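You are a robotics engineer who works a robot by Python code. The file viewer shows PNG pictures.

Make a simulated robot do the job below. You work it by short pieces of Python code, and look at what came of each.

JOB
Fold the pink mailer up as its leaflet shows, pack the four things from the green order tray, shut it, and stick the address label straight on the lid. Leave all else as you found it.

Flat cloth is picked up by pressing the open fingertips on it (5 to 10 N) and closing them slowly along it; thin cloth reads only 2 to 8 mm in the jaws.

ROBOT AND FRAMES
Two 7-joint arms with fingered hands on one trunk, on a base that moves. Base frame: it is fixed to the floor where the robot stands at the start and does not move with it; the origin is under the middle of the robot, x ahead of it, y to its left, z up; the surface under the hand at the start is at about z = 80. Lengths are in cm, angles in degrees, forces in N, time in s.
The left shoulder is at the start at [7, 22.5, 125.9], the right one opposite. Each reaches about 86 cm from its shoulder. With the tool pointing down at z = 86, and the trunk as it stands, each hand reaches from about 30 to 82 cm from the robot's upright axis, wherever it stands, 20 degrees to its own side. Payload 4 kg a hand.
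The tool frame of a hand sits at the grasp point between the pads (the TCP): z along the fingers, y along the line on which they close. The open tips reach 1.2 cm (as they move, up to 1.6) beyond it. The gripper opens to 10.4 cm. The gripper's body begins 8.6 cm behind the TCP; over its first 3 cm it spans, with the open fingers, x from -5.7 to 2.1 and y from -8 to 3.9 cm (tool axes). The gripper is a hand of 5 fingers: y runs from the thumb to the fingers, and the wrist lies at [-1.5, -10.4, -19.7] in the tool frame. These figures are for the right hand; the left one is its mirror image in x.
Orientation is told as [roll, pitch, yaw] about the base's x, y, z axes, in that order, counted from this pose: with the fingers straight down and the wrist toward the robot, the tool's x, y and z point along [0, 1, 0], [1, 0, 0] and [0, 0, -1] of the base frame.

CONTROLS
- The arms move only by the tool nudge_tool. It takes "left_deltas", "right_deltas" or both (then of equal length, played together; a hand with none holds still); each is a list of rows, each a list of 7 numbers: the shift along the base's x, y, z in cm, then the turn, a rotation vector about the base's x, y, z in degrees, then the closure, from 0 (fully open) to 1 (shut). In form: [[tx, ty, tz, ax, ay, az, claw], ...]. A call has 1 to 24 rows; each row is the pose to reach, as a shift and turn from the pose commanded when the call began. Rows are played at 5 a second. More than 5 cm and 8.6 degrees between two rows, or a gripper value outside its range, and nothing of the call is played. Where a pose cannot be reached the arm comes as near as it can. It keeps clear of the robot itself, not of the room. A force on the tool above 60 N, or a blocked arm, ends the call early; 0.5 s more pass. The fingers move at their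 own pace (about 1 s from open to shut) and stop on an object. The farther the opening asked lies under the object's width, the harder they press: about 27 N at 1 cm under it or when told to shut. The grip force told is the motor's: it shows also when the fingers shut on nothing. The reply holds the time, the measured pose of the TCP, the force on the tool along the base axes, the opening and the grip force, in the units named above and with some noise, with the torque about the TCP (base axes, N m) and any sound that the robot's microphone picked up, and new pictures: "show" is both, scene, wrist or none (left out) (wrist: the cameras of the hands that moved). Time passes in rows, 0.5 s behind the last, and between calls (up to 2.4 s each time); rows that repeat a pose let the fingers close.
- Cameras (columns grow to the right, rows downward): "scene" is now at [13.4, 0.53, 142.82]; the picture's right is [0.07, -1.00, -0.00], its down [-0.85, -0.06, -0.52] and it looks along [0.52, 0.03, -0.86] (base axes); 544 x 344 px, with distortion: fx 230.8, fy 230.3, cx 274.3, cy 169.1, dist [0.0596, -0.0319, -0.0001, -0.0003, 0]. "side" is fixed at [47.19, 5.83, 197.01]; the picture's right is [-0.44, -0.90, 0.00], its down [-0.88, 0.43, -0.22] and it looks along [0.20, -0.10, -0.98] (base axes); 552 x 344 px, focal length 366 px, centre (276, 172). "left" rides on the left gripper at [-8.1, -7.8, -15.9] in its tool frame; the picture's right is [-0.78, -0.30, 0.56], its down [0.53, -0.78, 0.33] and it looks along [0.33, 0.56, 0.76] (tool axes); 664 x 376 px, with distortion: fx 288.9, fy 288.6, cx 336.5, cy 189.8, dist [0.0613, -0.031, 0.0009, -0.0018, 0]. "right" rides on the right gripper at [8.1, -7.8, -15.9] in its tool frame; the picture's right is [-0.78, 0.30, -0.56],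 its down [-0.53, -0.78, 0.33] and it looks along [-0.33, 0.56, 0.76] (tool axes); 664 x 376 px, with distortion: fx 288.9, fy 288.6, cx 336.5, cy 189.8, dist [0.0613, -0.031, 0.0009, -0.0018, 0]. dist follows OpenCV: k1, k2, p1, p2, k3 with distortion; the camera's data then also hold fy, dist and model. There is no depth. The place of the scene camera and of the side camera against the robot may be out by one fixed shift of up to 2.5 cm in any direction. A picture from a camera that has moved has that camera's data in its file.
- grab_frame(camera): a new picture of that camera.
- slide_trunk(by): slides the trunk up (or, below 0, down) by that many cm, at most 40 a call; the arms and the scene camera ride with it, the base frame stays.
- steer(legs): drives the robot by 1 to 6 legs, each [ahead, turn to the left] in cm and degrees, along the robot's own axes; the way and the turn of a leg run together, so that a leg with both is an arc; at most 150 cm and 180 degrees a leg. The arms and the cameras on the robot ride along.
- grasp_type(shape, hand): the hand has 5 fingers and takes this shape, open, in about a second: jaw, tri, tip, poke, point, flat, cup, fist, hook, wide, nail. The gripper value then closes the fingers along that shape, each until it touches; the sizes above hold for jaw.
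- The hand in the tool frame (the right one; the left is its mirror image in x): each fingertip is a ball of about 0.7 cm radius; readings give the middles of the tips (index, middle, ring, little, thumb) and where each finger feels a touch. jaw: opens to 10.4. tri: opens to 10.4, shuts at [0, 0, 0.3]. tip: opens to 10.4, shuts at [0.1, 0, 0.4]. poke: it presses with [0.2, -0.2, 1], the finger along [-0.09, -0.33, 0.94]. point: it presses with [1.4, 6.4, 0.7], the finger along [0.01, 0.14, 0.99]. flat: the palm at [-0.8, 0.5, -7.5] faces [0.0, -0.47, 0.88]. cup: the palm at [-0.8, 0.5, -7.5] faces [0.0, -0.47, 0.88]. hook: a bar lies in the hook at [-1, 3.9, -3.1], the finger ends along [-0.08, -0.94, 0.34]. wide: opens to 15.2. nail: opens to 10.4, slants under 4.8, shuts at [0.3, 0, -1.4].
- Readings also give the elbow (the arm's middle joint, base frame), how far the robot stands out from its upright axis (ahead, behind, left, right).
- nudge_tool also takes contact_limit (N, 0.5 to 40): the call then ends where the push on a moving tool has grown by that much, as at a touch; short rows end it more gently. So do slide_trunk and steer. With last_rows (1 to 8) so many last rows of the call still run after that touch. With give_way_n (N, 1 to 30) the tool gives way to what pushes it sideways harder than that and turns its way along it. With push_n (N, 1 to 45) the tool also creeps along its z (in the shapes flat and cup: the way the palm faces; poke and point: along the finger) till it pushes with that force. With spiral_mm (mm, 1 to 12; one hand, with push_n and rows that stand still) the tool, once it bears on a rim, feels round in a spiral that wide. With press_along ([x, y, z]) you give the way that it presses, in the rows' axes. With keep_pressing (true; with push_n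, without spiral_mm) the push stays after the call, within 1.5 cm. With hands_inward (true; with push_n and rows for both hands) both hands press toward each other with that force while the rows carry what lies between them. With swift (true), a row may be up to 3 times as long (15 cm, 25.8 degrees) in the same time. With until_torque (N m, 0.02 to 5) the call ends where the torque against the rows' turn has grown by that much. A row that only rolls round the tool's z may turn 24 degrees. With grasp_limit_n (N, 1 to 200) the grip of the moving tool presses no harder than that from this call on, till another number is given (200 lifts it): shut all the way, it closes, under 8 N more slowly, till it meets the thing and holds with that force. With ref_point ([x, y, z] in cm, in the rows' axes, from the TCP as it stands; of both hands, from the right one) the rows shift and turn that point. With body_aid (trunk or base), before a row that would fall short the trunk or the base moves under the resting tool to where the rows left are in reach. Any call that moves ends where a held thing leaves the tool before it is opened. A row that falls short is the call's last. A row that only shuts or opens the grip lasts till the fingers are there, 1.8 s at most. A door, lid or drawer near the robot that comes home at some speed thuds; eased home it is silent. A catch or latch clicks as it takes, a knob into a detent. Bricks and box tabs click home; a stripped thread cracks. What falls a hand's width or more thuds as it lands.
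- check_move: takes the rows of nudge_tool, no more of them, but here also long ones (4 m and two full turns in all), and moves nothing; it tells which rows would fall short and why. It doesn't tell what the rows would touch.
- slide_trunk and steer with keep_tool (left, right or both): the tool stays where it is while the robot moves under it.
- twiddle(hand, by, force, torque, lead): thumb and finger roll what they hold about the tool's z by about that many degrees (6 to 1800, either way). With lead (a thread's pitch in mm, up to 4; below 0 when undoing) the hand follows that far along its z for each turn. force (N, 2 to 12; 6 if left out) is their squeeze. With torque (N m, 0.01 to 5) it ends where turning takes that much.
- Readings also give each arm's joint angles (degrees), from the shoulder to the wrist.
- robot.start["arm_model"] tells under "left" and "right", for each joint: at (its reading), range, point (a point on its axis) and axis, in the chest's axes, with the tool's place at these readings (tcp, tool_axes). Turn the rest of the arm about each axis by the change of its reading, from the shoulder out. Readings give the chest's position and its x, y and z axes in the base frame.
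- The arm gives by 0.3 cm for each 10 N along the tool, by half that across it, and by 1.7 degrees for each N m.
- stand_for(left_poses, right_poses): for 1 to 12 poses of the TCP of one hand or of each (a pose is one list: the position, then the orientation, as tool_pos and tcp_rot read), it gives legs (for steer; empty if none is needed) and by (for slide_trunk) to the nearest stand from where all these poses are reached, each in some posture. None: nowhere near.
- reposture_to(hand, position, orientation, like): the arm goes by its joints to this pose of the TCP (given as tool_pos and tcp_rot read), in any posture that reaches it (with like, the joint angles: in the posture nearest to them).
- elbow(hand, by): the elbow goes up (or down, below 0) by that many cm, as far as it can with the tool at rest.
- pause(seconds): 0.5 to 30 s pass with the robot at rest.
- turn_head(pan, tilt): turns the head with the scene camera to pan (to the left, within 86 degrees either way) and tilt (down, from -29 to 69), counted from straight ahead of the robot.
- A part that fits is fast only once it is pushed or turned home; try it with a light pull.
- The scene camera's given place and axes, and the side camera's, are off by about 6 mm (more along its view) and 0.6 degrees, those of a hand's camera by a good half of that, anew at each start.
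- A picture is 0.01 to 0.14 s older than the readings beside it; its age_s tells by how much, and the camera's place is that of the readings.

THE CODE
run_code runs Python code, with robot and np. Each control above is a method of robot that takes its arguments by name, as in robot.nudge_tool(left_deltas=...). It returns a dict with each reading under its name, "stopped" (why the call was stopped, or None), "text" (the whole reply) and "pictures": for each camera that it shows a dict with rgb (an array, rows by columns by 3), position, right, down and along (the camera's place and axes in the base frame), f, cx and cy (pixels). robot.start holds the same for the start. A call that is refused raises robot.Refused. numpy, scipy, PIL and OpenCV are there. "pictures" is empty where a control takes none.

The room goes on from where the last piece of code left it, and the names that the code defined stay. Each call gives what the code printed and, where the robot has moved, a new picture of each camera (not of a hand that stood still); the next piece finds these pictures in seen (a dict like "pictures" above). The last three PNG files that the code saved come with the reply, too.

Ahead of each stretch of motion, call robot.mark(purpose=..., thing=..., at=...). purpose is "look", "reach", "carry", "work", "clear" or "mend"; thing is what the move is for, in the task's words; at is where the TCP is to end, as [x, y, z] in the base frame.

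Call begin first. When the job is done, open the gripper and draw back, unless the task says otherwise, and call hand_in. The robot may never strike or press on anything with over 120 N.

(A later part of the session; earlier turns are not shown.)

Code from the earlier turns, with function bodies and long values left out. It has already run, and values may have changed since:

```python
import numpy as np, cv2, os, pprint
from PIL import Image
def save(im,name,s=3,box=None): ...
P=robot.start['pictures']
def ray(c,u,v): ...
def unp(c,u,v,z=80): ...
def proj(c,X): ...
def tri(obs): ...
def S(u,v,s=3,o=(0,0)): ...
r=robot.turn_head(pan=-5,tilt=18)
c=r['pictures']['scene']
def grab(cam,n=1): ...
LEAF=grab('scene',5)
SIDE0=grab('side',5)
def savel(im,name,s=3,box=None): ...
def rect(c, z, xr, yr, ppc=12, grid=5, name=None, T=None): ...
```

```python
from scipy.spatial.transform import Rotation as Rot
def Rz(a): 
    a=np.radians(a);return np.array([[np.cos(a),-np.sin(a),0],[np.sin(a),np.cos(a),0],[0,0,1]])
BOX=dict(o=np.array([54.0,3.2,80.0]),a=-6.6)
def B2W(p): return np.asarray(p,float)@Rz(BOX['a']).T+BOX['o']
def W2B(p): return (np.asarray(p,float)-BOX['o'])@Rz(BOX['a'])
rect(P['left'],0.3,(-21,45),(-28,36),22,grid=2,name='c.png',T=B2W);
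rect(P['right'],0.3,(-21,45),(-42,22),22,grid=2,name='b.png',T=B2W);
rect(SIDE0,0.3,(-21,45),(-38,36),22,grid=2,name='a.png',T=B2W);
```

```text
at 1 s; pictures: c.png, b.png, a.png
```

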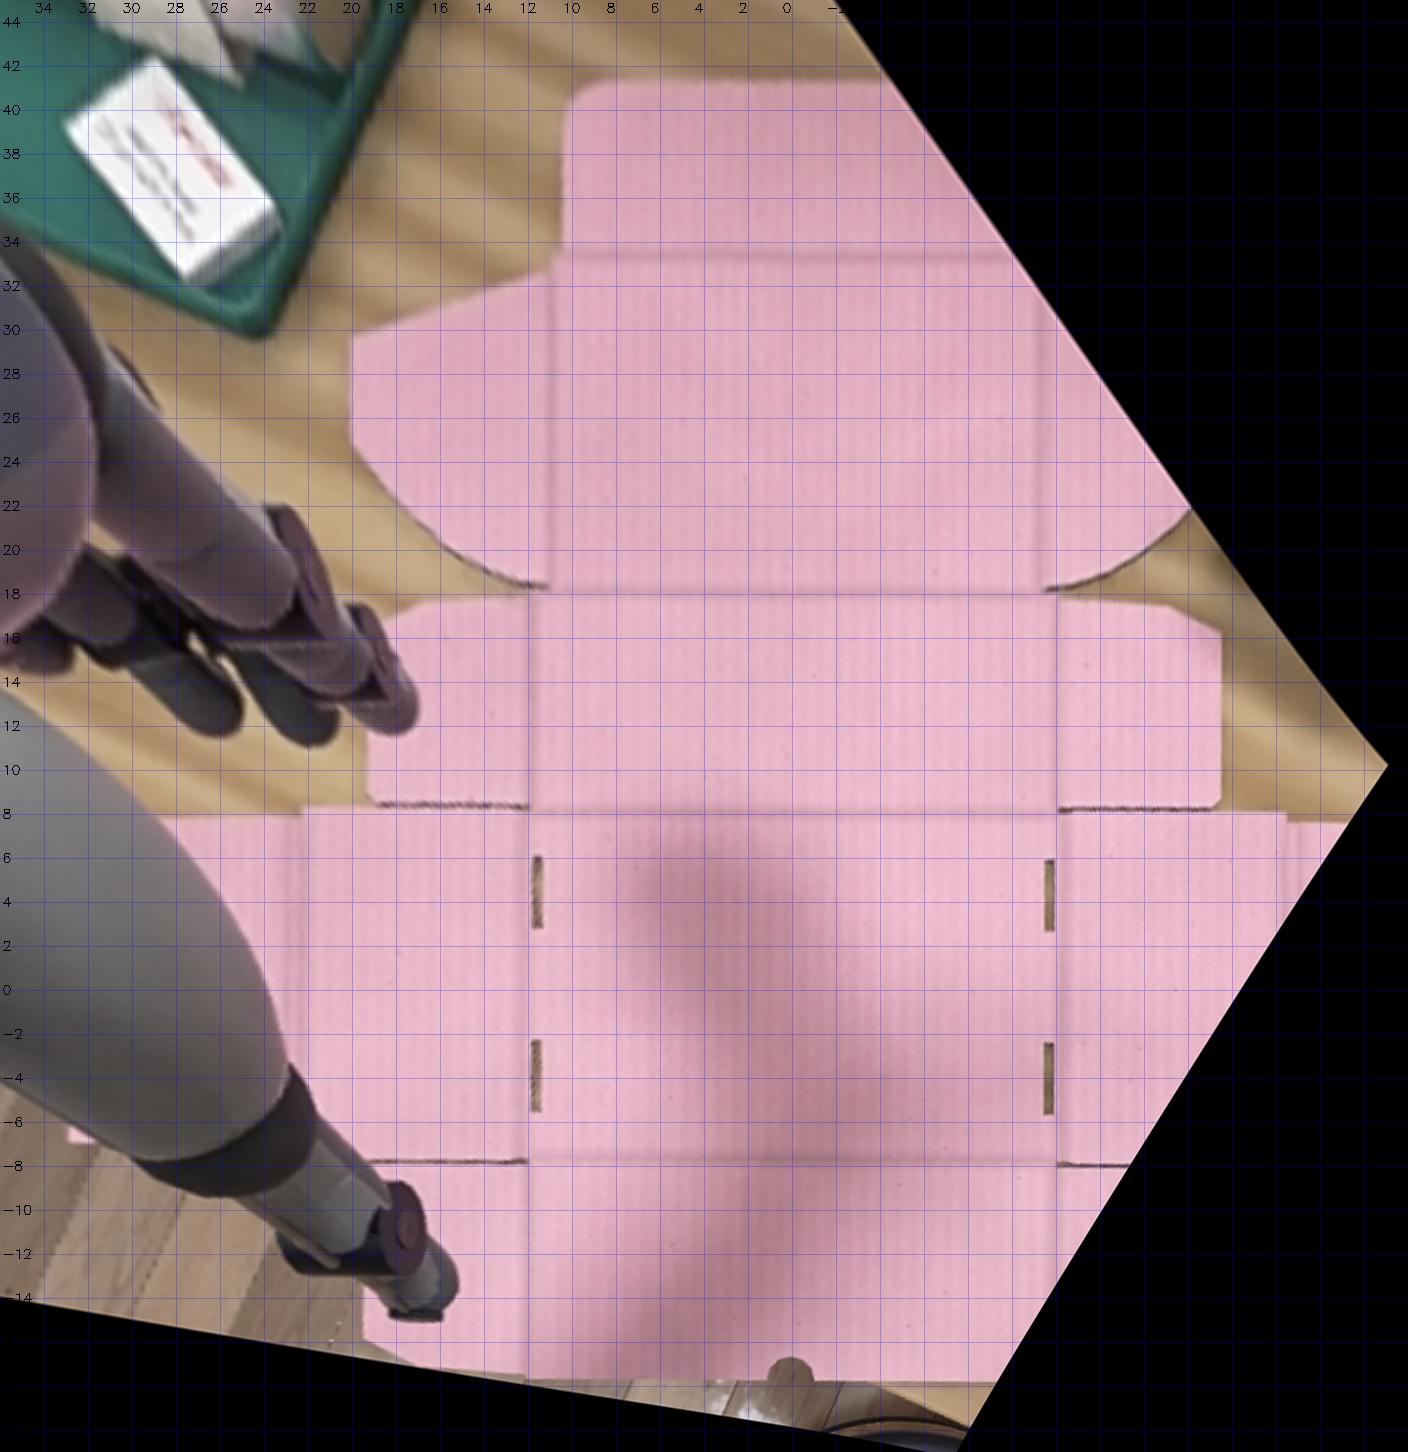

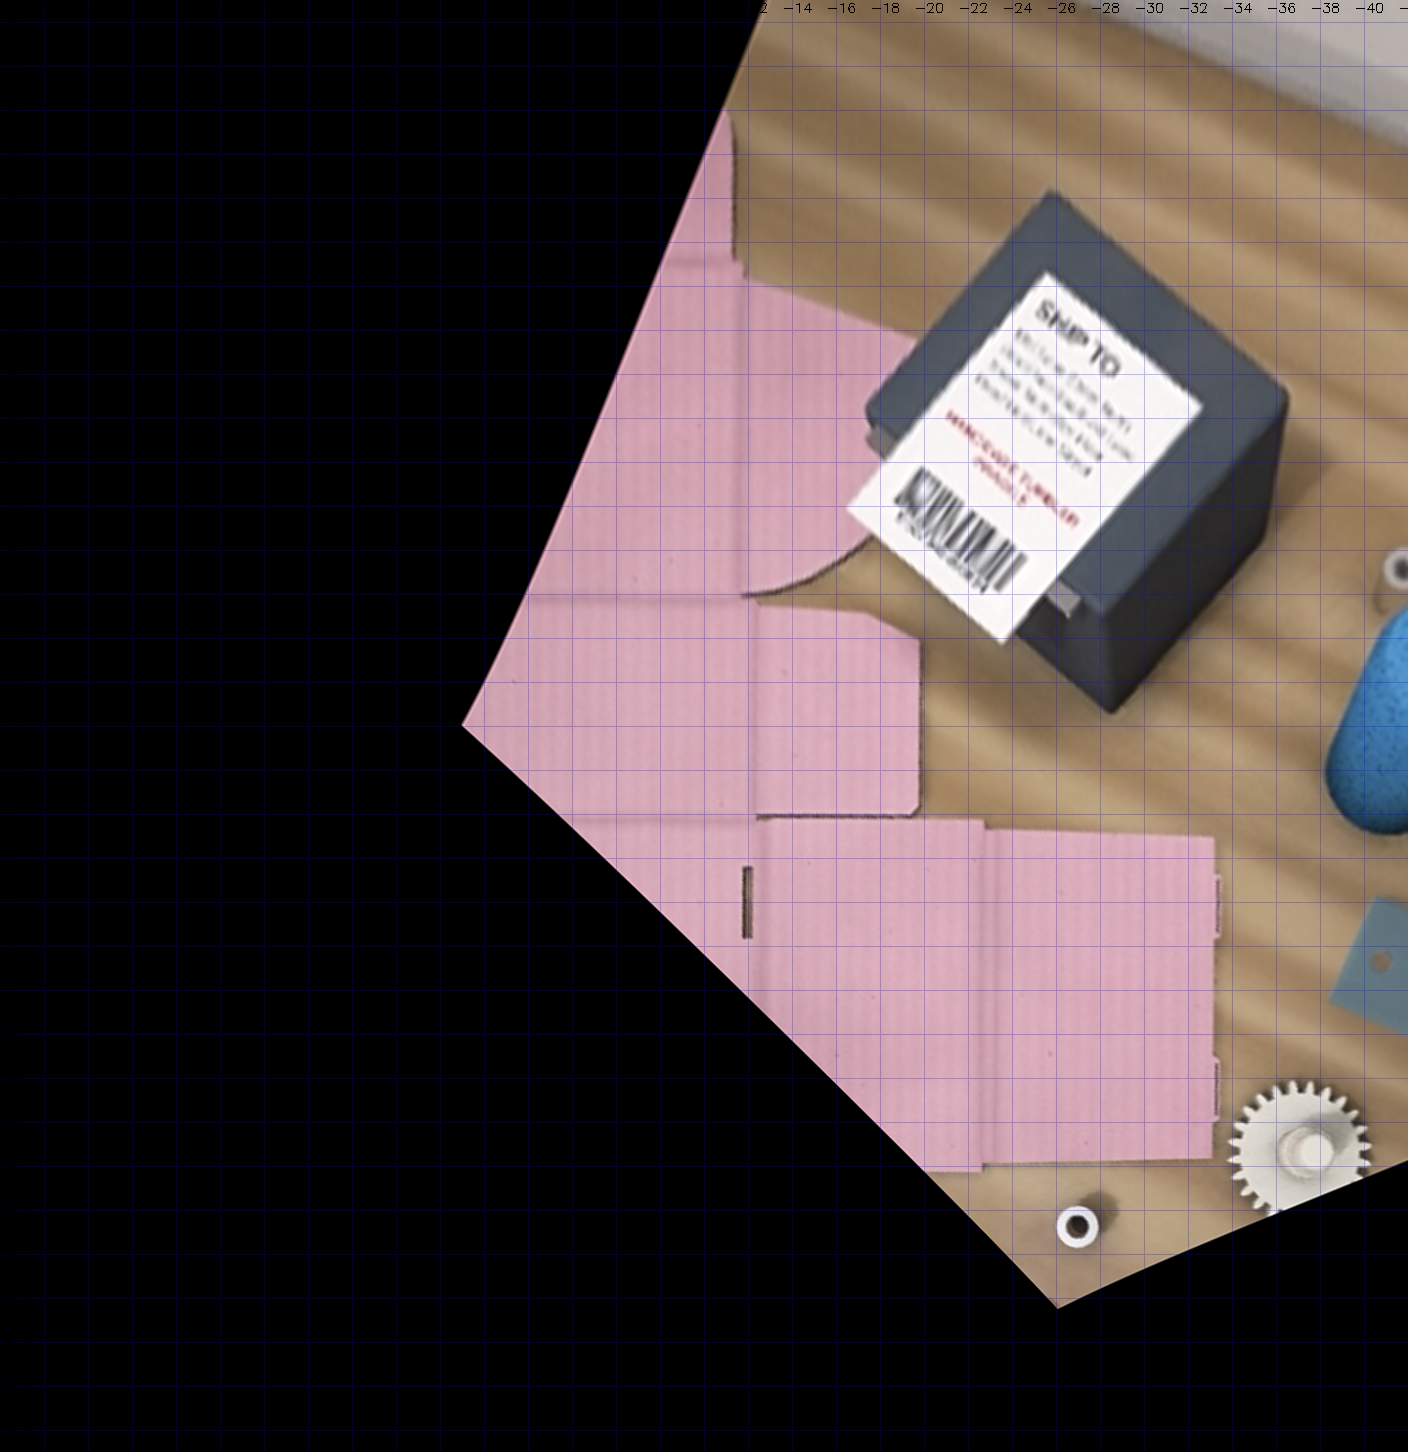

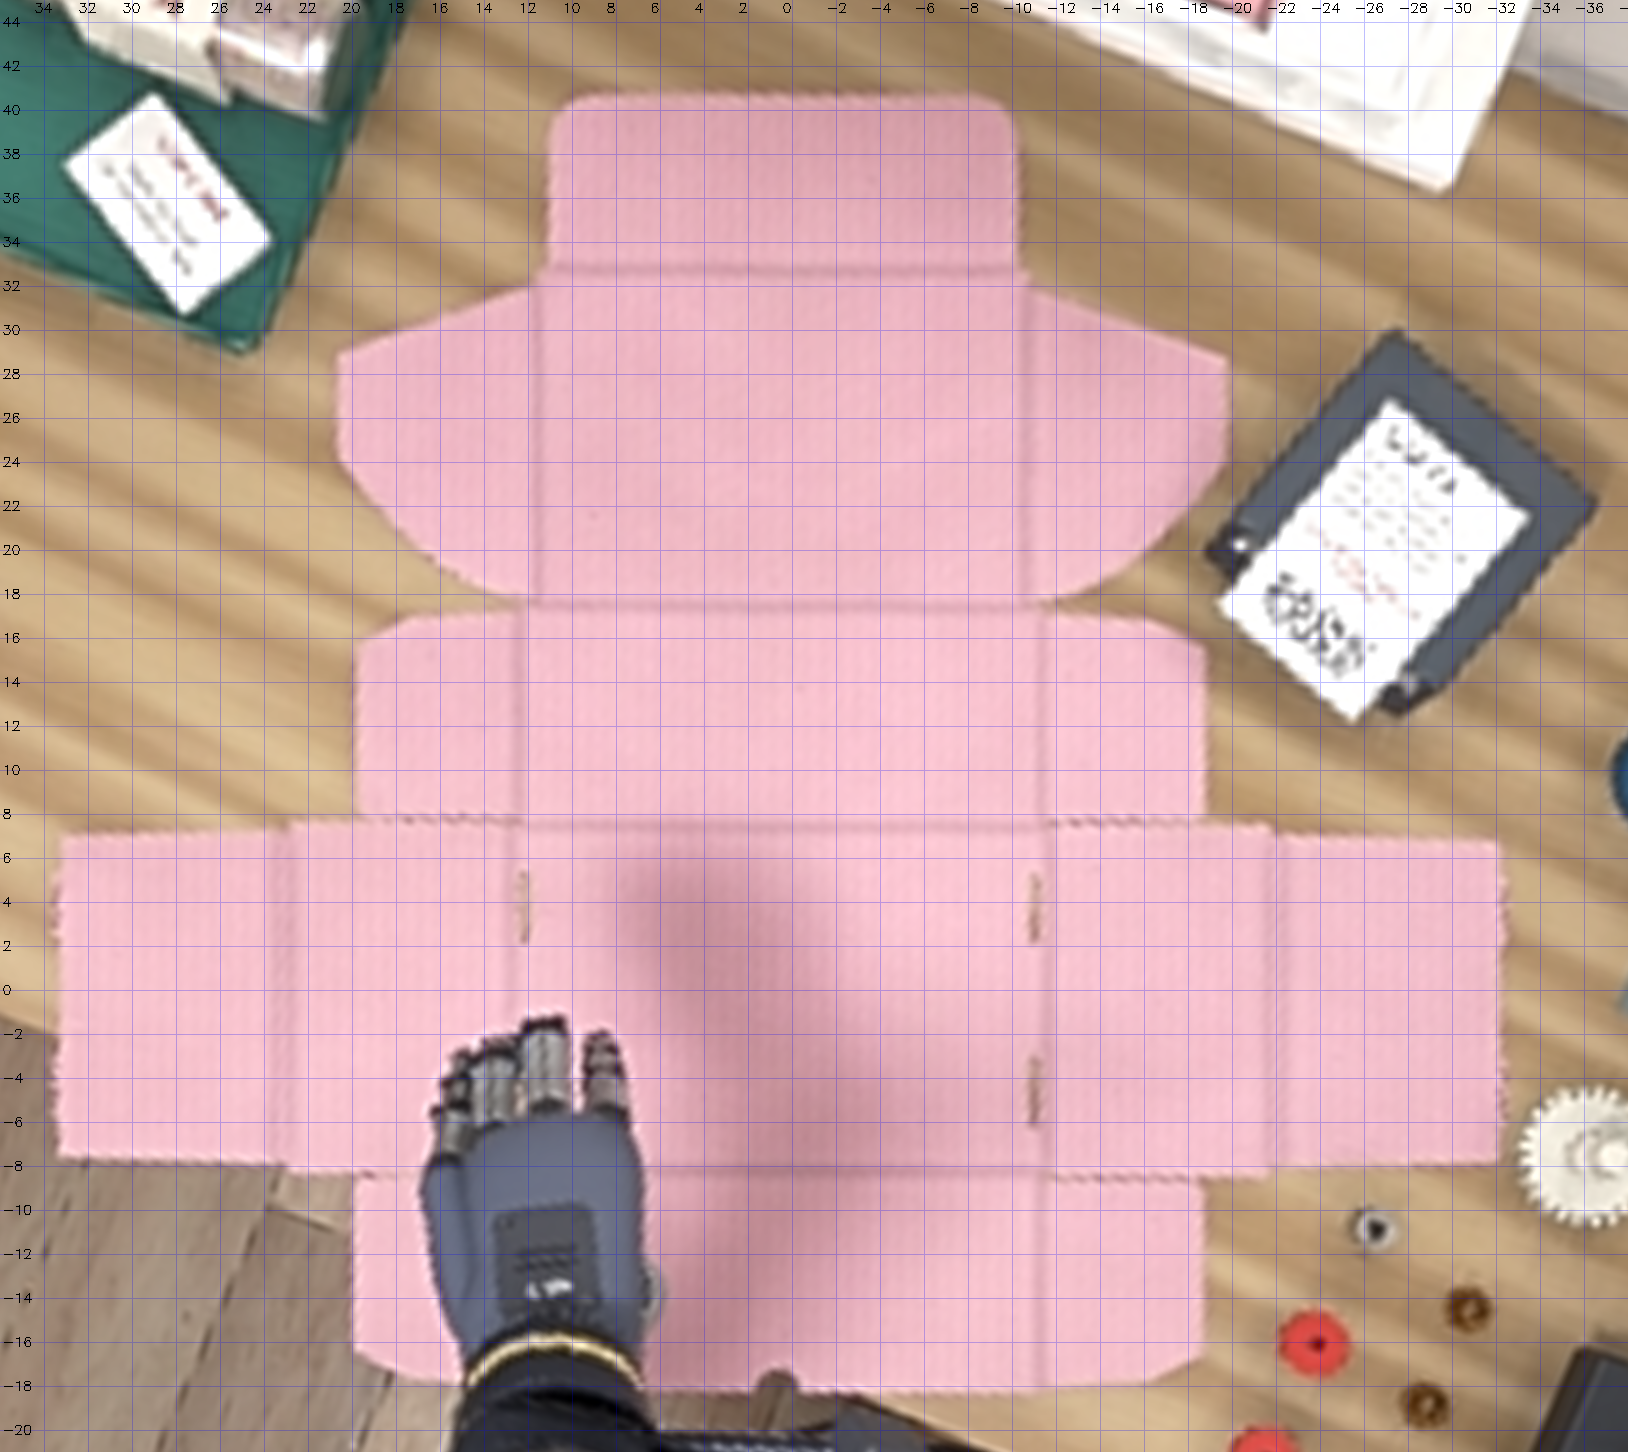

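```python
R0=np.array([[0,1,0],[1,0,0],[0,0,-1.]]).T
def rpy2R(rpy): return Rot.from_euler('xyz',rpy,degrees=True).as_matrix()@R0
def R2rpy(R): return Rot.from_matrix(R@R0.T).as_euler('xyz',degrees=True)
AM=robot.start['arm_model']
ST=dict(robot.start)
def fk(h,q,chest=None,axes=None,full=False):
    m=AM[h];chest=np.array(ST['chest position']) if chest is None else chest
    axes=np.array(ST['chest axes']).T if axes is None else axes
    R=np.eye(3);t=np.zeros(3);pts=[];axs=[]
    for i in range(7):
        a=np.array(m['axis'][i]);a=a/np.linalg.norm(a);p=np.array(m['point'][i])
        pts.append(R@p+t);axs.append(R@a)
        Ri=Rot.from_rotvec(a*np.radians(q[i]-m['at'][i])).as_matrix()
        t=t+R@(p-Ri@p);R=R@Ri
    pos=axes@(R@np.array(m['tcp'])+t)+chest;RR=axes@R@np.array(m['tool_axes']).T
    if full: return pos,RR,np.array(pts)@axes.T+chest,np.array(axs)@axes.T
    return pos,RR
for h in('left','right'):
    p,R,pts,axs=fk(h,ST[h+'_joint angles'],full=True);print(p,R2rpy(R));print((pts-p)@R);print(axs@R)
def drawpts(c,pts,s,box,col=(255,0,0),im=None,r=3):
    x0,y0,x1,y1=box
    if im is None: im=cv2.resize(c['rgb'][y0:y1,x0:x1],None,fx=s,fy=s,interpolation=cv2.INTER_CUBIC)
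    for u,v in proj(c,pts):
        cv2.circle(im,(int((u-x0+.5)*s),int((v-y0+.5)*s)),r,col,-1)
    return im
p=np.array(ST['right_tool_pos']);R=rpy2R(ST['right_tcp_rot'])
tips=np.array(ST['right_fingertips']+[[-1.5,-10.4,-19.7],[8.1,-7.8,-15.9],[-0.8,.5,-7.5]])@R.T+p
Image.fromarray(drawpts(P['scene'],tips,10,(410,60,544,175))).save('a.png')
Image.fromarray(drawpts(SIDE0,tips,10,(375,130,510,235))).save('b.png')
Image.fromarray(drawpts(P['right'],tips[[0,1,2,3,4,7]],3,(230,100,664,376))).save('c.png')
print(robot.check_move(left_deltas=[[0,0,-5,0,0,0,0]]))
```

```text
[ 45.95  11.   101.01] [ 0.03  0.07 -0.1 ]
[[  4.33 -39.02 -24.74]
 [ 11.33 -39.03 -24.72]
 [ 12.28 -35.27 -15.62]
 [ 13.66 -24.77   5.01]
 [  9.51 -19.04  -2.22]
 [  1.5  -10.45 -19.73]
 [  1.5   -7.14 -15.34]]
[[-1.    0.   -0.  ]
 [ 0.    0.92 -0.38]
 [-0.1  -0.38 -0.92]
 [-0.9  -0.35  0.24]
 [ 0.38 -0.41  0.83]
 [-0.91 -0.33  0.25]
 [-0.   -0.6  -0.8 ]]
[ 50.81 -34.3  102.12] [-0.1   0.   -0.05]
[[ 18.61 -43.85 -23.71]
 [ 11.61 -43.85 -23.7 ]
 [  2.28 -41.94 -21.02]
 [-19.14 -35.54 -14.85]
 [-14.5  -26.63 -16.12]
 [ -1.5  -10.44 -19.73]
 [ -1.5   -7.13 -15.33]]
[[-1.    0.    0.  ]
 [ 0.   -0.82  0.58]
 [-0.94  0.19  0.27]
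 [-0.28  0.01 -0.96]
 [ 0.62  0.77 -0.17]
 [ 0.76 -0.52  0.39]
 [-0.    0.6   0.8 ]]
{'stopped': None, 'text': 'every row is in reach\nleft fingertips at the last pose, as now bent (base frame): [[51.8, 10.6, 95.8], [51.9, 12.3, 95.7], [52.0, 14.0, 96.1], [51.7, 15.5, 98.0], [40.1, 11.2, 95.9]]', 'every row is in reach': '', 'left fingertips at the last pose, as now bent (base frame)': [[51.8, 10.6, 95.8], [51.9, 12.3, 95.7], [52.0, 14.0, 96.1], [51.7, 15.5, 98.0], [40.1, 11.2, 95.9]], 'pictures': {}}
at 1 s; pictures: scene, side, a.png, b.png, c.png
```

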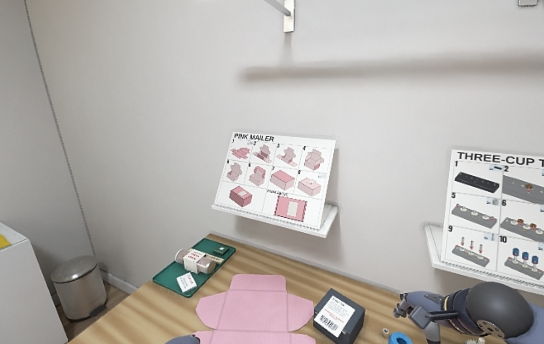

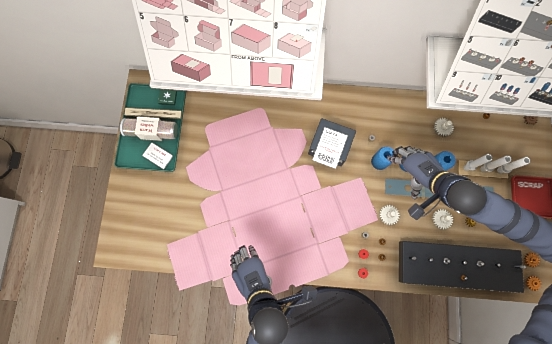

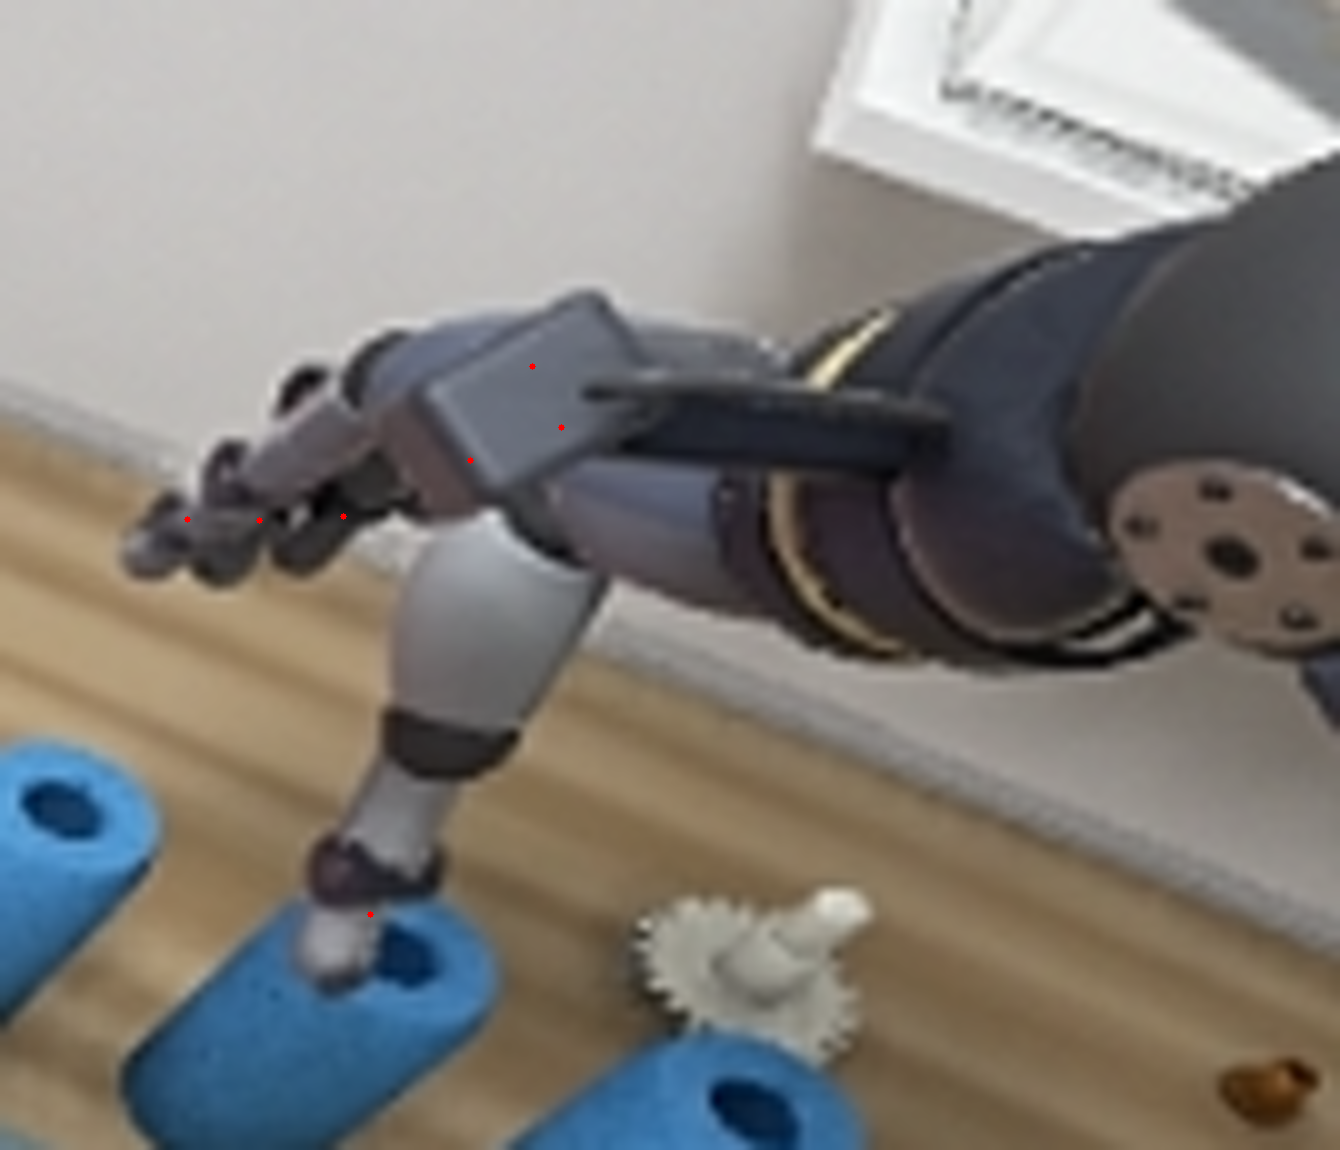

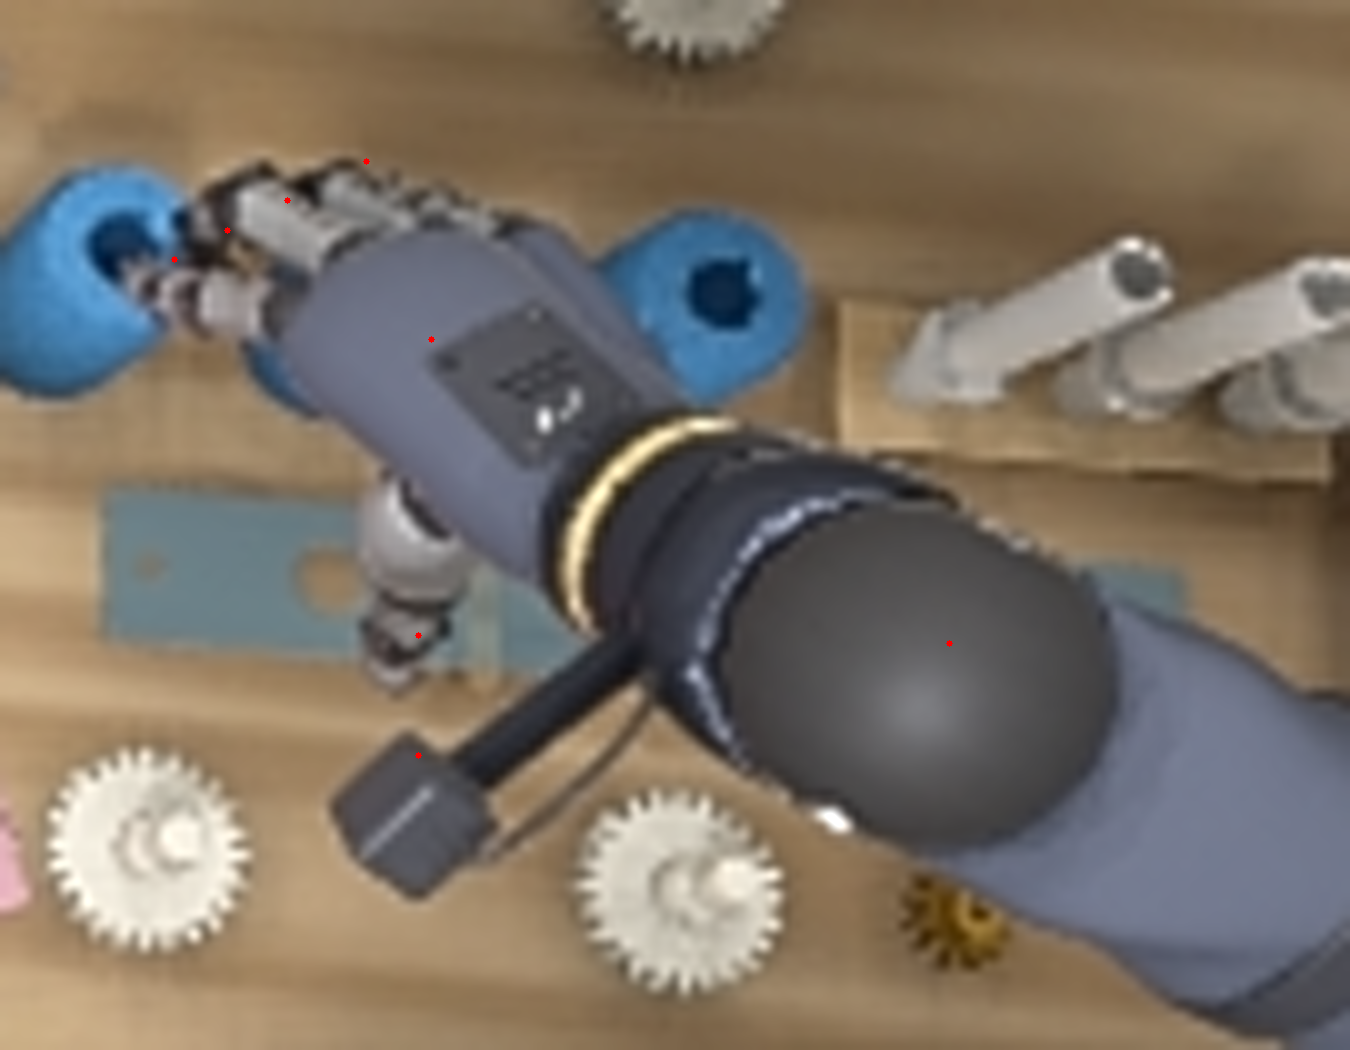

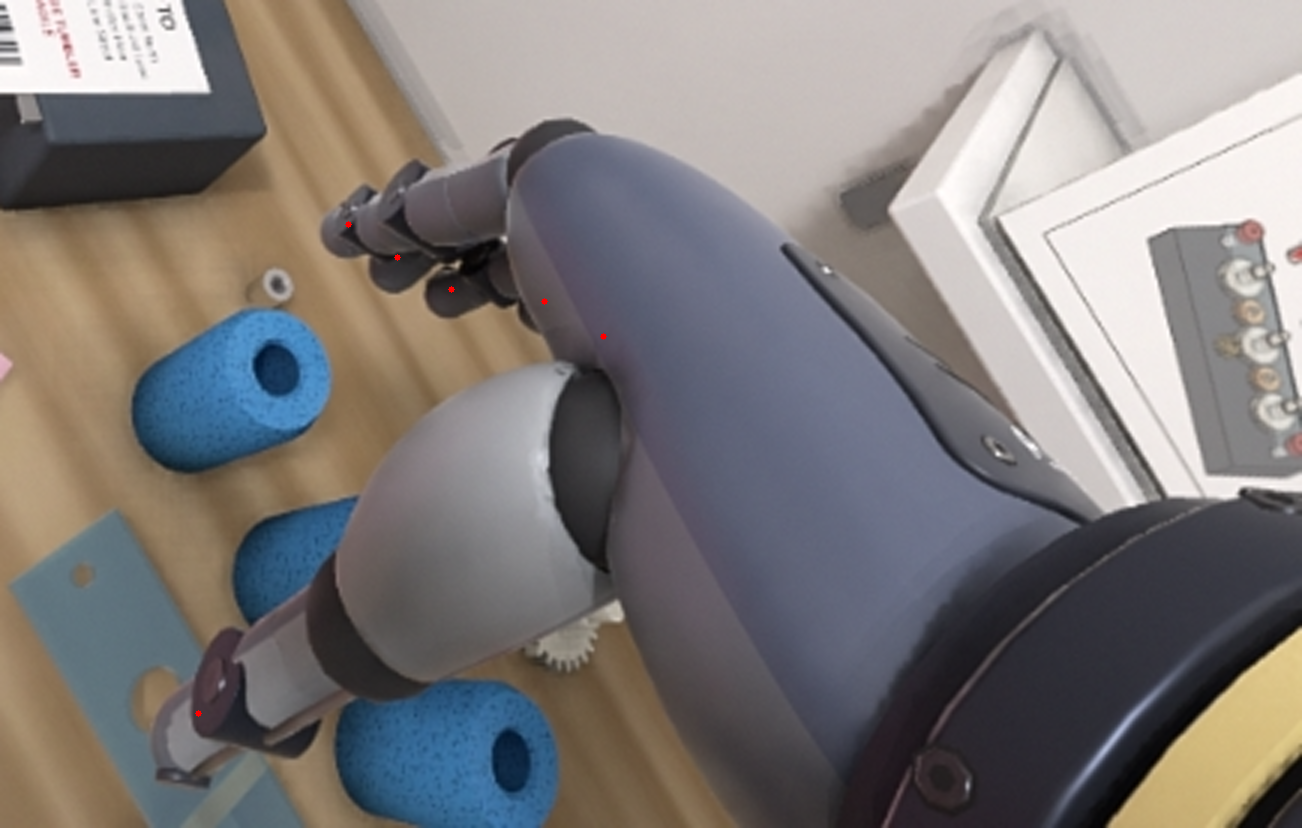

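```python
from scipy.optimize import least_squares
from scipy.interpolate import CubicSpline, PchipInterpolator
from scipy.spatial.transform import Slerp, RotationSpline
def Rx(a): return Rot.from_euler('x',a,degrees=True).as_matrix()
def Ry(a): return Rot.from_euler('y',a,degrees=True).as_matrix()
def ORI(yaw,pitch=0,roll=0):
    "yaw: heading of tool y; pitch>0: fingers swing forward/up (wrist sinks); roll about heading"
    return Rz(yaw)@Rx(roll)@Ry(-pitch)@R0
def BO(yaw,pitch=0,roll=0): return ORI(yaw+BOX['a'],pitch,roll)
def ik(h,pos,R,q0,chest=None,axes=None,w=0.002):
    rg=np.array(AM[h]['range']);mid=rg.mean(1);half=(rg[:,1]-rg[:,0])/2
    q0=np.clip(q0,rg[:,0]+.01,rg[:,1]-.01)
    def f(q):
        p,RR=fk(h,q,chest,axes)
        return np.r_[p-pos,20*Rot.from_matrix(RR@R.T).as_rotvec(),w*(q-q0),0.15*((q-mid)/half)**5]
    s=least_squares(f,q0,bounds=(rg[:,0],rg[:,1]),max_nfev=40)
    p,RR=fk(h,s.x,chest,axes)
    return s.x,np.linalg.norm(p-pos),np.degrees(Rot.from_matrix(RR@R.T).magnitude())
def mir(h,p):
    p=np.array(p,float)
    if h=='left': p=p*[-1,1,1]
    return p
def tipPose(h,tipW,R,tipT): return np.array(tipW)-R@np.array(tipT)
FT=mir('left',[-0.8,10.4,-2.1])
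keys=[('A',B2W([-16,9,-1.5]),ORI(-30,10)),('B',B2W([-3,9,7.5]),ORI(-25,0)),('C',B2W([14,9,1]),BO(-90,8)),('D',B2W([4.5,9,8]),BO(-90,25))]
for dx,dz in [(0,0),(-8,0),(0,-10),(-8,-10)]:
    ch=np.array(ST['chest position'])+[dx,0,dz];q=np.array(ST['left_joint angles']);print(dx,dz)
    for n,t,R in keys:
        q,e,ea=ik('left',tipPose('left',t,R,FT),R,q,ch)
        print(n,q.round(0),round(e,2),round(ea,1),fk('left',q,ch,full=True)[2][3].round(0))
n,t,R=keys[0];p=tipPose('left',t,R,FT);print(p)
row=list(p-np.array(ST['left_tool_pos']))+list(np.degrees(Rot.from_matrix(R@rpy2R(ST['left_tcp_rot']).T).as_rotvec()))+[0]
print(robot.check_move(left_deltas=[row])['text'])
```

```text
0 0
A [-28.  45. -28. 119.   1. -26.  26.] 0.0 0.0 [ -3.  45. 104.]
B [  5.  40. -31. 124.  24. -68.  21.] 0.0 0.0 [ 11.  43. 100.]
C [  62.   11.  -46.    7.   93.  -70. -117.] 4.07 12.2 [ 36.  27. 112.]
D [  59.   16.  -40.    7.  103.  -91. -121.] 0.77 2.5 [ 35.  30. 110.]
-8 0
A [-13.  42. -30. 112.  16. -31.  15.] 0.0 0.0 [ -5.  44. 101.]
B [ 17.  34. -33. 110.  30. -67.  15.] 0.0 0.0 [  9.  40. 100.]
C [  64.   10.  -54.    7.  100.  -60. -116.] 7.86 21.9 [ 29.  26. 112.]
D [  62.   14.  -45.    7.  107.  -81. -120.] 3.9 12.3 [ 28.  29. 112.]
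0 -10
A [-35.  48. -15. 138.  12. -41.  19.] 0.0 0.0 [-4. 46. 96.]
B [ 14.  39. -25. 134.  34. -86.  23.] 0.0 0.0 [15. 42. 91.]
C [  70.   11.  -43.    7.   88.  -82. -111.] 2.3 7.3 [ 38.  28. 106.]
D [ 55.  26. -39.  38. 107. -93. -99.] 0.0 0.0 [ 33.  36. 100.]
-8 -10
A [-20.  34. -11. 129.  28. -52.  -1.] 0.0 0.0 [-8. 41. 89.]
B [ 22.  28. -21. 119.  33. -88.  11.] 0.0 0.0 [12. 37. 89.]
C [  71.   10.  -38.    7.   84.  -71. -111.] 5.88 17.8 [ 30.  27. 107.]
D [  69.   15.  -32.    7.   94.  -91. -112.] 2.26 7.2 [ 30.  30. 106.]
[30.19 18.23 74.63]
every row is in reach
left fingertips at the last pose, as now bent (base frame): [[34.8, 14.9, 75.5], [35.7, 16.3, 75.4], [36.6, 17.7, 75.8], [36.8, 19.3, 77.6], [25.1, 21.1, 73.5]]
at 1 s; pictures: scene, side
```

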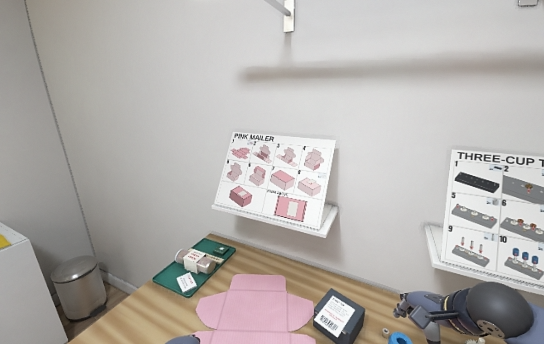

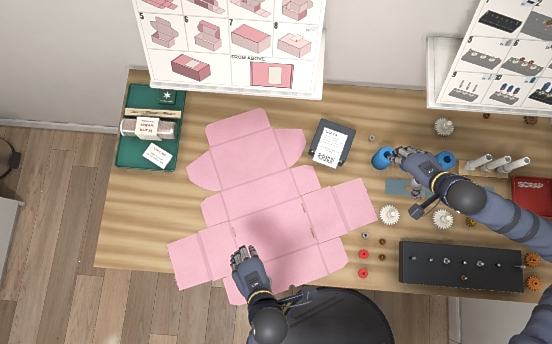

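```python
CMD={h:[np.array(fk(h,ST[h+'_joint angles'])[0])*.5+.5*np.array(ST[h+'_tool_pos']),rpy2R(ST[h+'_tcp_rot']),0.0] for h in('left','right')}
def upd(r):
    for k,v in r.items():
        if k not in('pictures','text'): ST[k]=v
    return r
def meas(h): return np.array(ST[h+'_tool_pos'],float),rpy2R(ST[h+'_tcp_rot'])
def resync(h):
    p,R=meas(h);CMD[h][0]=p;CMD[h][1]=R
def tipsW(h):
    p,R=meas(h);return np.array(ST[h+'_fingertips'],float)@R.T+p
def brief(r,hs=('left','right')):
    if r.get('stopped'): print('STOPPED:',r['stopped'])
    known=('time','trunk','robot x','stands','chest','head')
    for l in r['text'].split('\n'):
        if l.startswith(('left_','right_')):
            if any(s in l for s in('tool_pos','tcp_rot','wrist_force','gripper_width','grasp_force','shape','fingertips','joint angles','elbow','moment')): continue
        elif l.startswith(known): continue
        print(' >',l)
    for h in hs:
        print(h,'pos',ST[h+'_tool_pos'],'B',W2B(ST[h+'_tool_pos']).round(1),'rot',ST[h+'_tcp_rot'],'F',ST[h+'_wrist_force'],'w',ST[h+'_gripper_width'],'g',ST[h+'_grasp_force'],'q',np.round(ST[h+'_joint angles']).astype(int).tolist())
robot.mark(purpose="look",thing="pink mailer",at=[46.1,11.1,101.0])
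upd(robot.turn_head(pan=3,tilt=58))
robot.mark(purpose="reach",thing="front wall of the pink mailer",at=[30.2,18.2,74.6])
r=upd(robot.grasp_type(shape='flat',hand='left'));print(r['text'])
```

```text
time: 3.8
left_tool_pos: [46.08, 11.13, 100.99]
left_tcp_rot: [0.0, 0.0, 0.0]
left_wrist_force: [0.0, 0.4, 0.1]
left_moment: [0.0, 0.01, 0.01]
left_gripper_width: 0.0
left_grasp_force: 0.1
left_shape: flat
left_fingertips: [[-1.17, 9.28, -2.13], [0.99, 10.09, -1.37], [3.22, 9.39, -1.98], [5.39, 7.34, -3.27], [-4.9, 5.03, -4.4]]
left_joint angles: [22.4, 5.5, -24.8, 130.2, -1.4, -114.7, 24.8]
left_elbow: [21.47, 24.77, 96.34]
right_tool_pos: [50.89, -34.13, 102.1]
right_tcp_rot: [-0.1, 0.0, -0.1]
right_wrist_force: [0.1, -0.5, 0.1]
right_moment: [0.0, 0.0, 0.01]
right_gripper_width: 10.36
right_grasp_force: 0.1
right_shape: jaw
right_fingertips: [[0.63, 5.82, 0.32], [-1.06, 5.91, 0.36], [-2.82, 5.9, 0.11], [-4.33, 5.71, -1.91], [0.03, -5.88, 0.2]]
right_joint angles: [35.4, 70.7, -34.2, 118.7, -126.1, 71.0, -139.3]
right_elbow: [15.22, -53.58, 117.0]
trunk travel left (down, up): [-75.4, 18.6]
robot x, y, heading: [-0.19, -0.03, 0.1]
stands out: [58.5, 27.0, 31.7, 61.0]
chest position: [-0.01, -0.13, 125.79]
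chest axes: [[1.0, 0.0, -0.0002], [0.0, 1.0, 0.0001], [0.0002, -0.0001, 1.0]]
head pan, tilt: [3.1, 58.0]
at 4 s; pictures: scene, left, side
```

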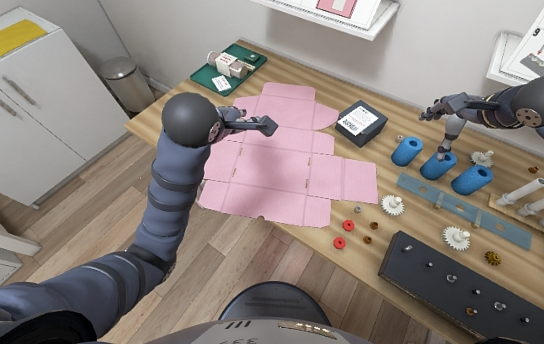

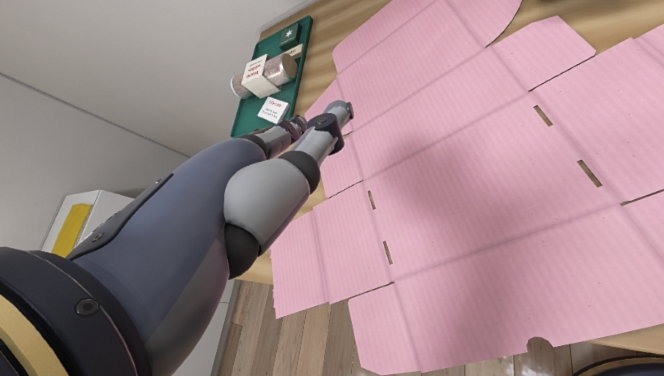

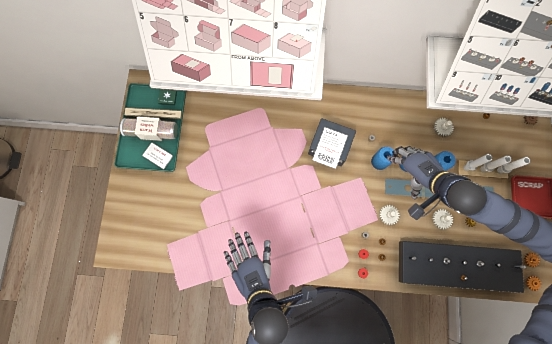

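```python
def dense(h,wps,smooth=True,start=None):
    s0=CMD[h] if start is None else start
    W=[(np.array(s0[0],float),s0[1],s0[2])]
    for w in wps:
        p=np.array(w[0],float);R=w[1] if len(w)>1 and w[1] is not None else W[-1][1];c=w[2] if len(w)>2 and w[2] is not None else W[-1][2]
        W.append((p,R,c))
    d=[max(np.linalg.norm(b[0]-a[0])/4.8,np.degrees(Rot.from_matrix(b[1]@a[1].T).magnitude())/8.2,abs(b[2]-a[2])/0.25,1e-3) for a,b in zip(W,W[1:])]
    s=np.r_[0,np.cumsum(d)];ss=np.linspace(0,s[-1],400)
    Pp=np.array([w[0] for w in W])
    if smooth and len(W)>2: pp=PchipInterpolator(s,Pp)(ss)
    else: pp=np.stack([np.interp(ss,s,Pp[:,i]) for i in range(3)],1)
    RR=Slerp(s,Rot.from_matrix([w[1] for w in W]))(ss)
    cc=np.interp(ss,s,[w[2] for w in W])
    return pp,RR,cc
def poses(paths,v=4.0,wv=7.5,n=None,ease=True,smooth=True):
    D={};N=1
    for h,w in paths.items():
        pp,RR,cc=dense(h,w,smooth)
        m=np.maximum.reduce([np.linalg.norm(np.diff(pp,axis=0),axis=1)/v,np.degrees((RR[1:]*RR[:-1].inv()).magnitude())/wv,np.abs(np.diff(cc))/0.25])+1e-9
        s=np.r_[0,np.cumsum(m)];D[h]=(pp,RR,cc,s);N=max(N,int(np.ceil(s[-1]+(1.3 if ease else 0))))
    if n: N=max(N,n)
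    wts=np.ones(N)
    if ease and N>=5: wts[0]=.6;wts[-1]=.35;wts[-2]=.75
    fr=np.cumsum(wts)/wts.sum()
    out={}
    for h,(pp,RR,cc,s) in D.items():
        idx=np.interp(fr*s[-1],s,np.arange(len(s)))
        sl=Slerp(np.arange(len(s)),RR)
        out[h]=[(np.array([np.interp(i,np.arange(len(s)),pp[:,k]) for k in range(3)]),sl(min(i,len(s)-1)).as_matrix(),float(np.interp(i,np.arange(len(s)),cc))) for i in idx]
    return out
def torows(h,ps):
    p0,Rc,_=CMD[h]
    return [[float(x) for x in list(p-p0)+list(np.degrees(Rot.from_matrix(R@Rc.T).as_rotvec()))+[min(1,max(0,c))]] for p,R,c in ps]
def mk(L=None,R=None,**k):
    d={}
    if L: d['left']=L
    if R: d['right']=R
    return poses(d,**k)
def chk(PS):
    N=len(next(iter(PS.values())));idx=list(range(N)) if N<=24 else [int(round(i)) for i in np.linspace(0,N-1,24)]
    r=robot.check_move(**{h+'_deltas':torows(h,[ps[i] for i in idx]) for h,ps in PS.items()})
    t=[l for l in r['text'].split('\n') if 'fingertips' not in l]
    print(N,'rows:',' | '.join(t));return t[0].startswith('every row')
def play(PS,quiet=False,check=True,**kw):
    N=len(next(iter(PS.values())))
    if check and not chk(PS): print('NOT PLAYED');return None
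    nch=int(np.ceil(N/24));b=np.linspace(0,N,nch+1).round().astype(int)
    for i,j in zip(b,b[1:]):
        r=upd(robot.nudge_tool(**{h+'_deltas':torows(h,ps[i:j]) for h,ps in PS.items()},**kw))
        for h,ps in PS.items():
            CMD[h]=[ps[j-1][0].copy(),ps[j-1][1],ps[j-1][2]]
            if r['stopped'] or 'push_n' in kw or 'give_way_n' in kw: resync(h)
        if r['stopped']: break
    if not quiet: brief(r,list(PS))
    return r
FT=np.array([0.99,10.09,-1.37]) # left flat middle tip
RA=BO(-15,10)
def Ltip(b,R): return (B2W(b)-R@FT,R)
FL=np.array(ST['left_fingertips'])
p,_=Ltip([-16.3,9.3,-1.8],RA);print(W2B(FL@RA.T+p),p)
PS=mk(L=[Ltip([-12,11,16],BO(-5,3)),Ltip([-21.5,11.5,7],BO(-12,8)),Ltip([-22,11,-0.5],RA)],
      R=[(B2W([6,-18,19]),BO(3,0)),(B2W([7,-4,8]),BO(0,0)),(B2W([7,-4,3.0]),BO(0,0))])
chk(PS)
for ps in PS['left']: print(ps[0],R2rpy(ps[1]))
```

```text
[[-17.76   7.45  -1.19]
 [-16.3    9.3   -1.8 ]
 [-16.49  11.66  -1.32]
 [-18.1   14.34  -0.41]
 [-23.15   5.04   0.31]] [29.49 16.96 75.1 ]
13 rows: left hand would fall short: row 4, 5, 6, 7, 8, 9, 10, 11, 12, 13 (row 4: joint 4 at its end (1 is at the shoulder); short by 3.4 cm and 3.0 degrees; another posture of the arm reaches the last pose; with body_aid the robot looks for a place from which the rows are in reach)
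[ 44.37  11.85 100.41] [-0.03 -0.36 -1.38]
[41.68 13.11 99.25] [-0.07 -0.96 -3.7 ]
[39.04 14.29 97.88] [-0.08 -1.57 -6.07]
[36.48 15.36 96.32] [-0.06 -2.19 -8.48]
[33.98 16.32 94.58] [ -0.02  -2.83 -10.95]
[31.51 17.16 92.74] [ -0.04  -3.85 -12.79]
[29.07 17.94 90.84] [ -0.07  -4.9  -14.26]
[26.78 18.62 88.73] [ -0.07  -5.97 -15.75]
[24.93 19.15 86.19] [ -0.04  -7.15 -17.4 ]
[24.27 19.29 83.1 ] [ -0.01  -8.33 -19.09]
[24.09 19.3  79.91] [ -0.01  -9.16 -20.34]
[24.03 19.31 77.52] [ -0.01  -9.74 -21.21]
[24.03 19.31 76.4 ] [ -0.  -10.  -21.6]
at 4 s; pictures: scene, side
```

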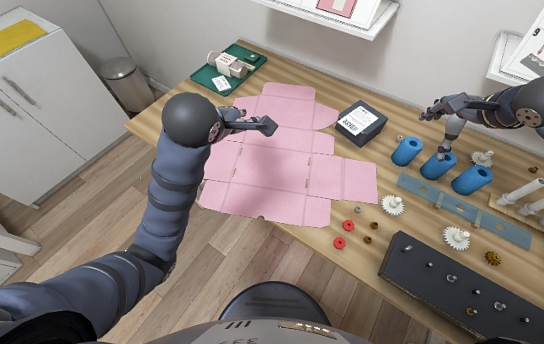

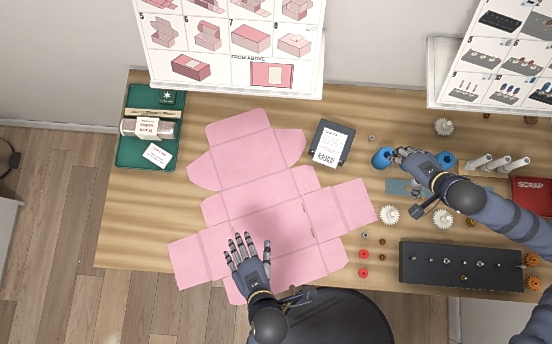

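```python
RA=BO(-18,12)
PS=mk(L=[Ltip([-4,11,11],BO(-4,12)),Ltip([-15,11.5,5],BO(-14,14)),Ltip([-20.5,11.3,2.0],RA),Ltip([-21,11,-1.6],RA)],
      R=[(B2W([4,-20,19]),BO(3,0)),(B2W([7,-4,8]),BO(0,0)),(B2W([7,-4,3.0]),BO(0,0))])
chk(PS)
q=np.array(ST['left_joint angles'])
for ps in PS['left']:
    q,e,ea=ik('left',ps[0],ps[1],q);pts=fk('left',q,full=True)[2]
    print(ps[0],q.round(0),round(e,1),'elbow',pts[3].round(0),'wrist',pts[5].round(0),'cam',(ps[0]+ps[1]@[-8.1,-7.8,-15.9]).round(0))
```

```text
13 rows: every row is in reach
[45.92 11.58 99.14] [  19.    9.  -25.  131.    1. -109.   26.] 0.0 elbow [19. 27. 95.] wrist [ 35.  13. 119.] cam [ 38.   4. 115.]
[45.44 12.45 96.08] [ 13.  14. -26. 132.   2. -99.  27.] 0.0 elbow [16. 30. 95.] wrist [ 34.  15. 115.] cam [ 36.   5. 111.]
[44.55 13.35 93.12] [  6.  19. -25. 132.   2. -89.  27.] 0.0 elbow [12. 32. 95.] wrist [ 32.  16. 112.] cam [ 34.   6. 108.]
[43.32 14.3  90.3 ] [ -2.  23. -25. 132.   1. -78.  28.] 0.0 elbow [ 8. 35. 95.] wrist [ 30.  18. 108.] cam [ 32.   8. 105.]
[41.76 15.33 87.68] [-10.  28. -24. 132.  -0. -66.  28.] 0.0 elbow [ 4. 37. 96.] wrist [ 28.  19. 105.] cam [ 30.   9. 102.]
[39.58 16.35 85.57] [-16.  32. -22. 132.   0. -57.  28.] 0.0 elbow [ 1. 39. 98.] wrist [ 26.  21. 103.] cam [27. 11. 99.]
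[36.91 17.23 84.01] [-23.  36. -21. 132.  -1. -49.  30.] 0.0 elbow [ -2.  41. 100.] wrist [ 23.  23. 101.] cam [24. 12. 98.]
[34.1  18.02 82.65] [-29.  39. -20. 132.  -3. -42.  31.] 0.0 elbow [ -4.  43. 102.] wrist [21. 24. 99.] cam [21. 14. 96.]
[31.28 18.73 81.26] [-36.  42. -19. 131.  -7. -35.  34.] 0.0 elbow [ -6.  44. 105.] wrist [18. 25. 98.] cam [18. 15. 95.]
[28.34 19.41 80.13] [-41.  45. -19. 131. -12. -30.  38.] 0.0 elbow [ -7.  45. 107.] wrist [15. 26. 97.] cam [15. 16. 94.]
[25.77 19.87 78.45] [-45.  47. -20. 129. -17. -26.  42.] 0.0 elbow [ -8.  46. 108.] wrist [13. 27. 96.] cam [12. 17. 92.]
[25.32 19.75 76.08] [-43.  46. -22. 124. -22. -23.  46.] 0.0 elbow [ -8.  45. 107.] wrist [13. 27. 93.] cam [12. 17. 90.]
[25.28 19.63 74.96] [-41.  46. -24. 122. -25. -22.  49.] 0.0 elbow [ -7.  45. 107.] wrist [13. 27. 92.] cam [12. 17. 89.]
at 4 s; pictures: scene, side
```

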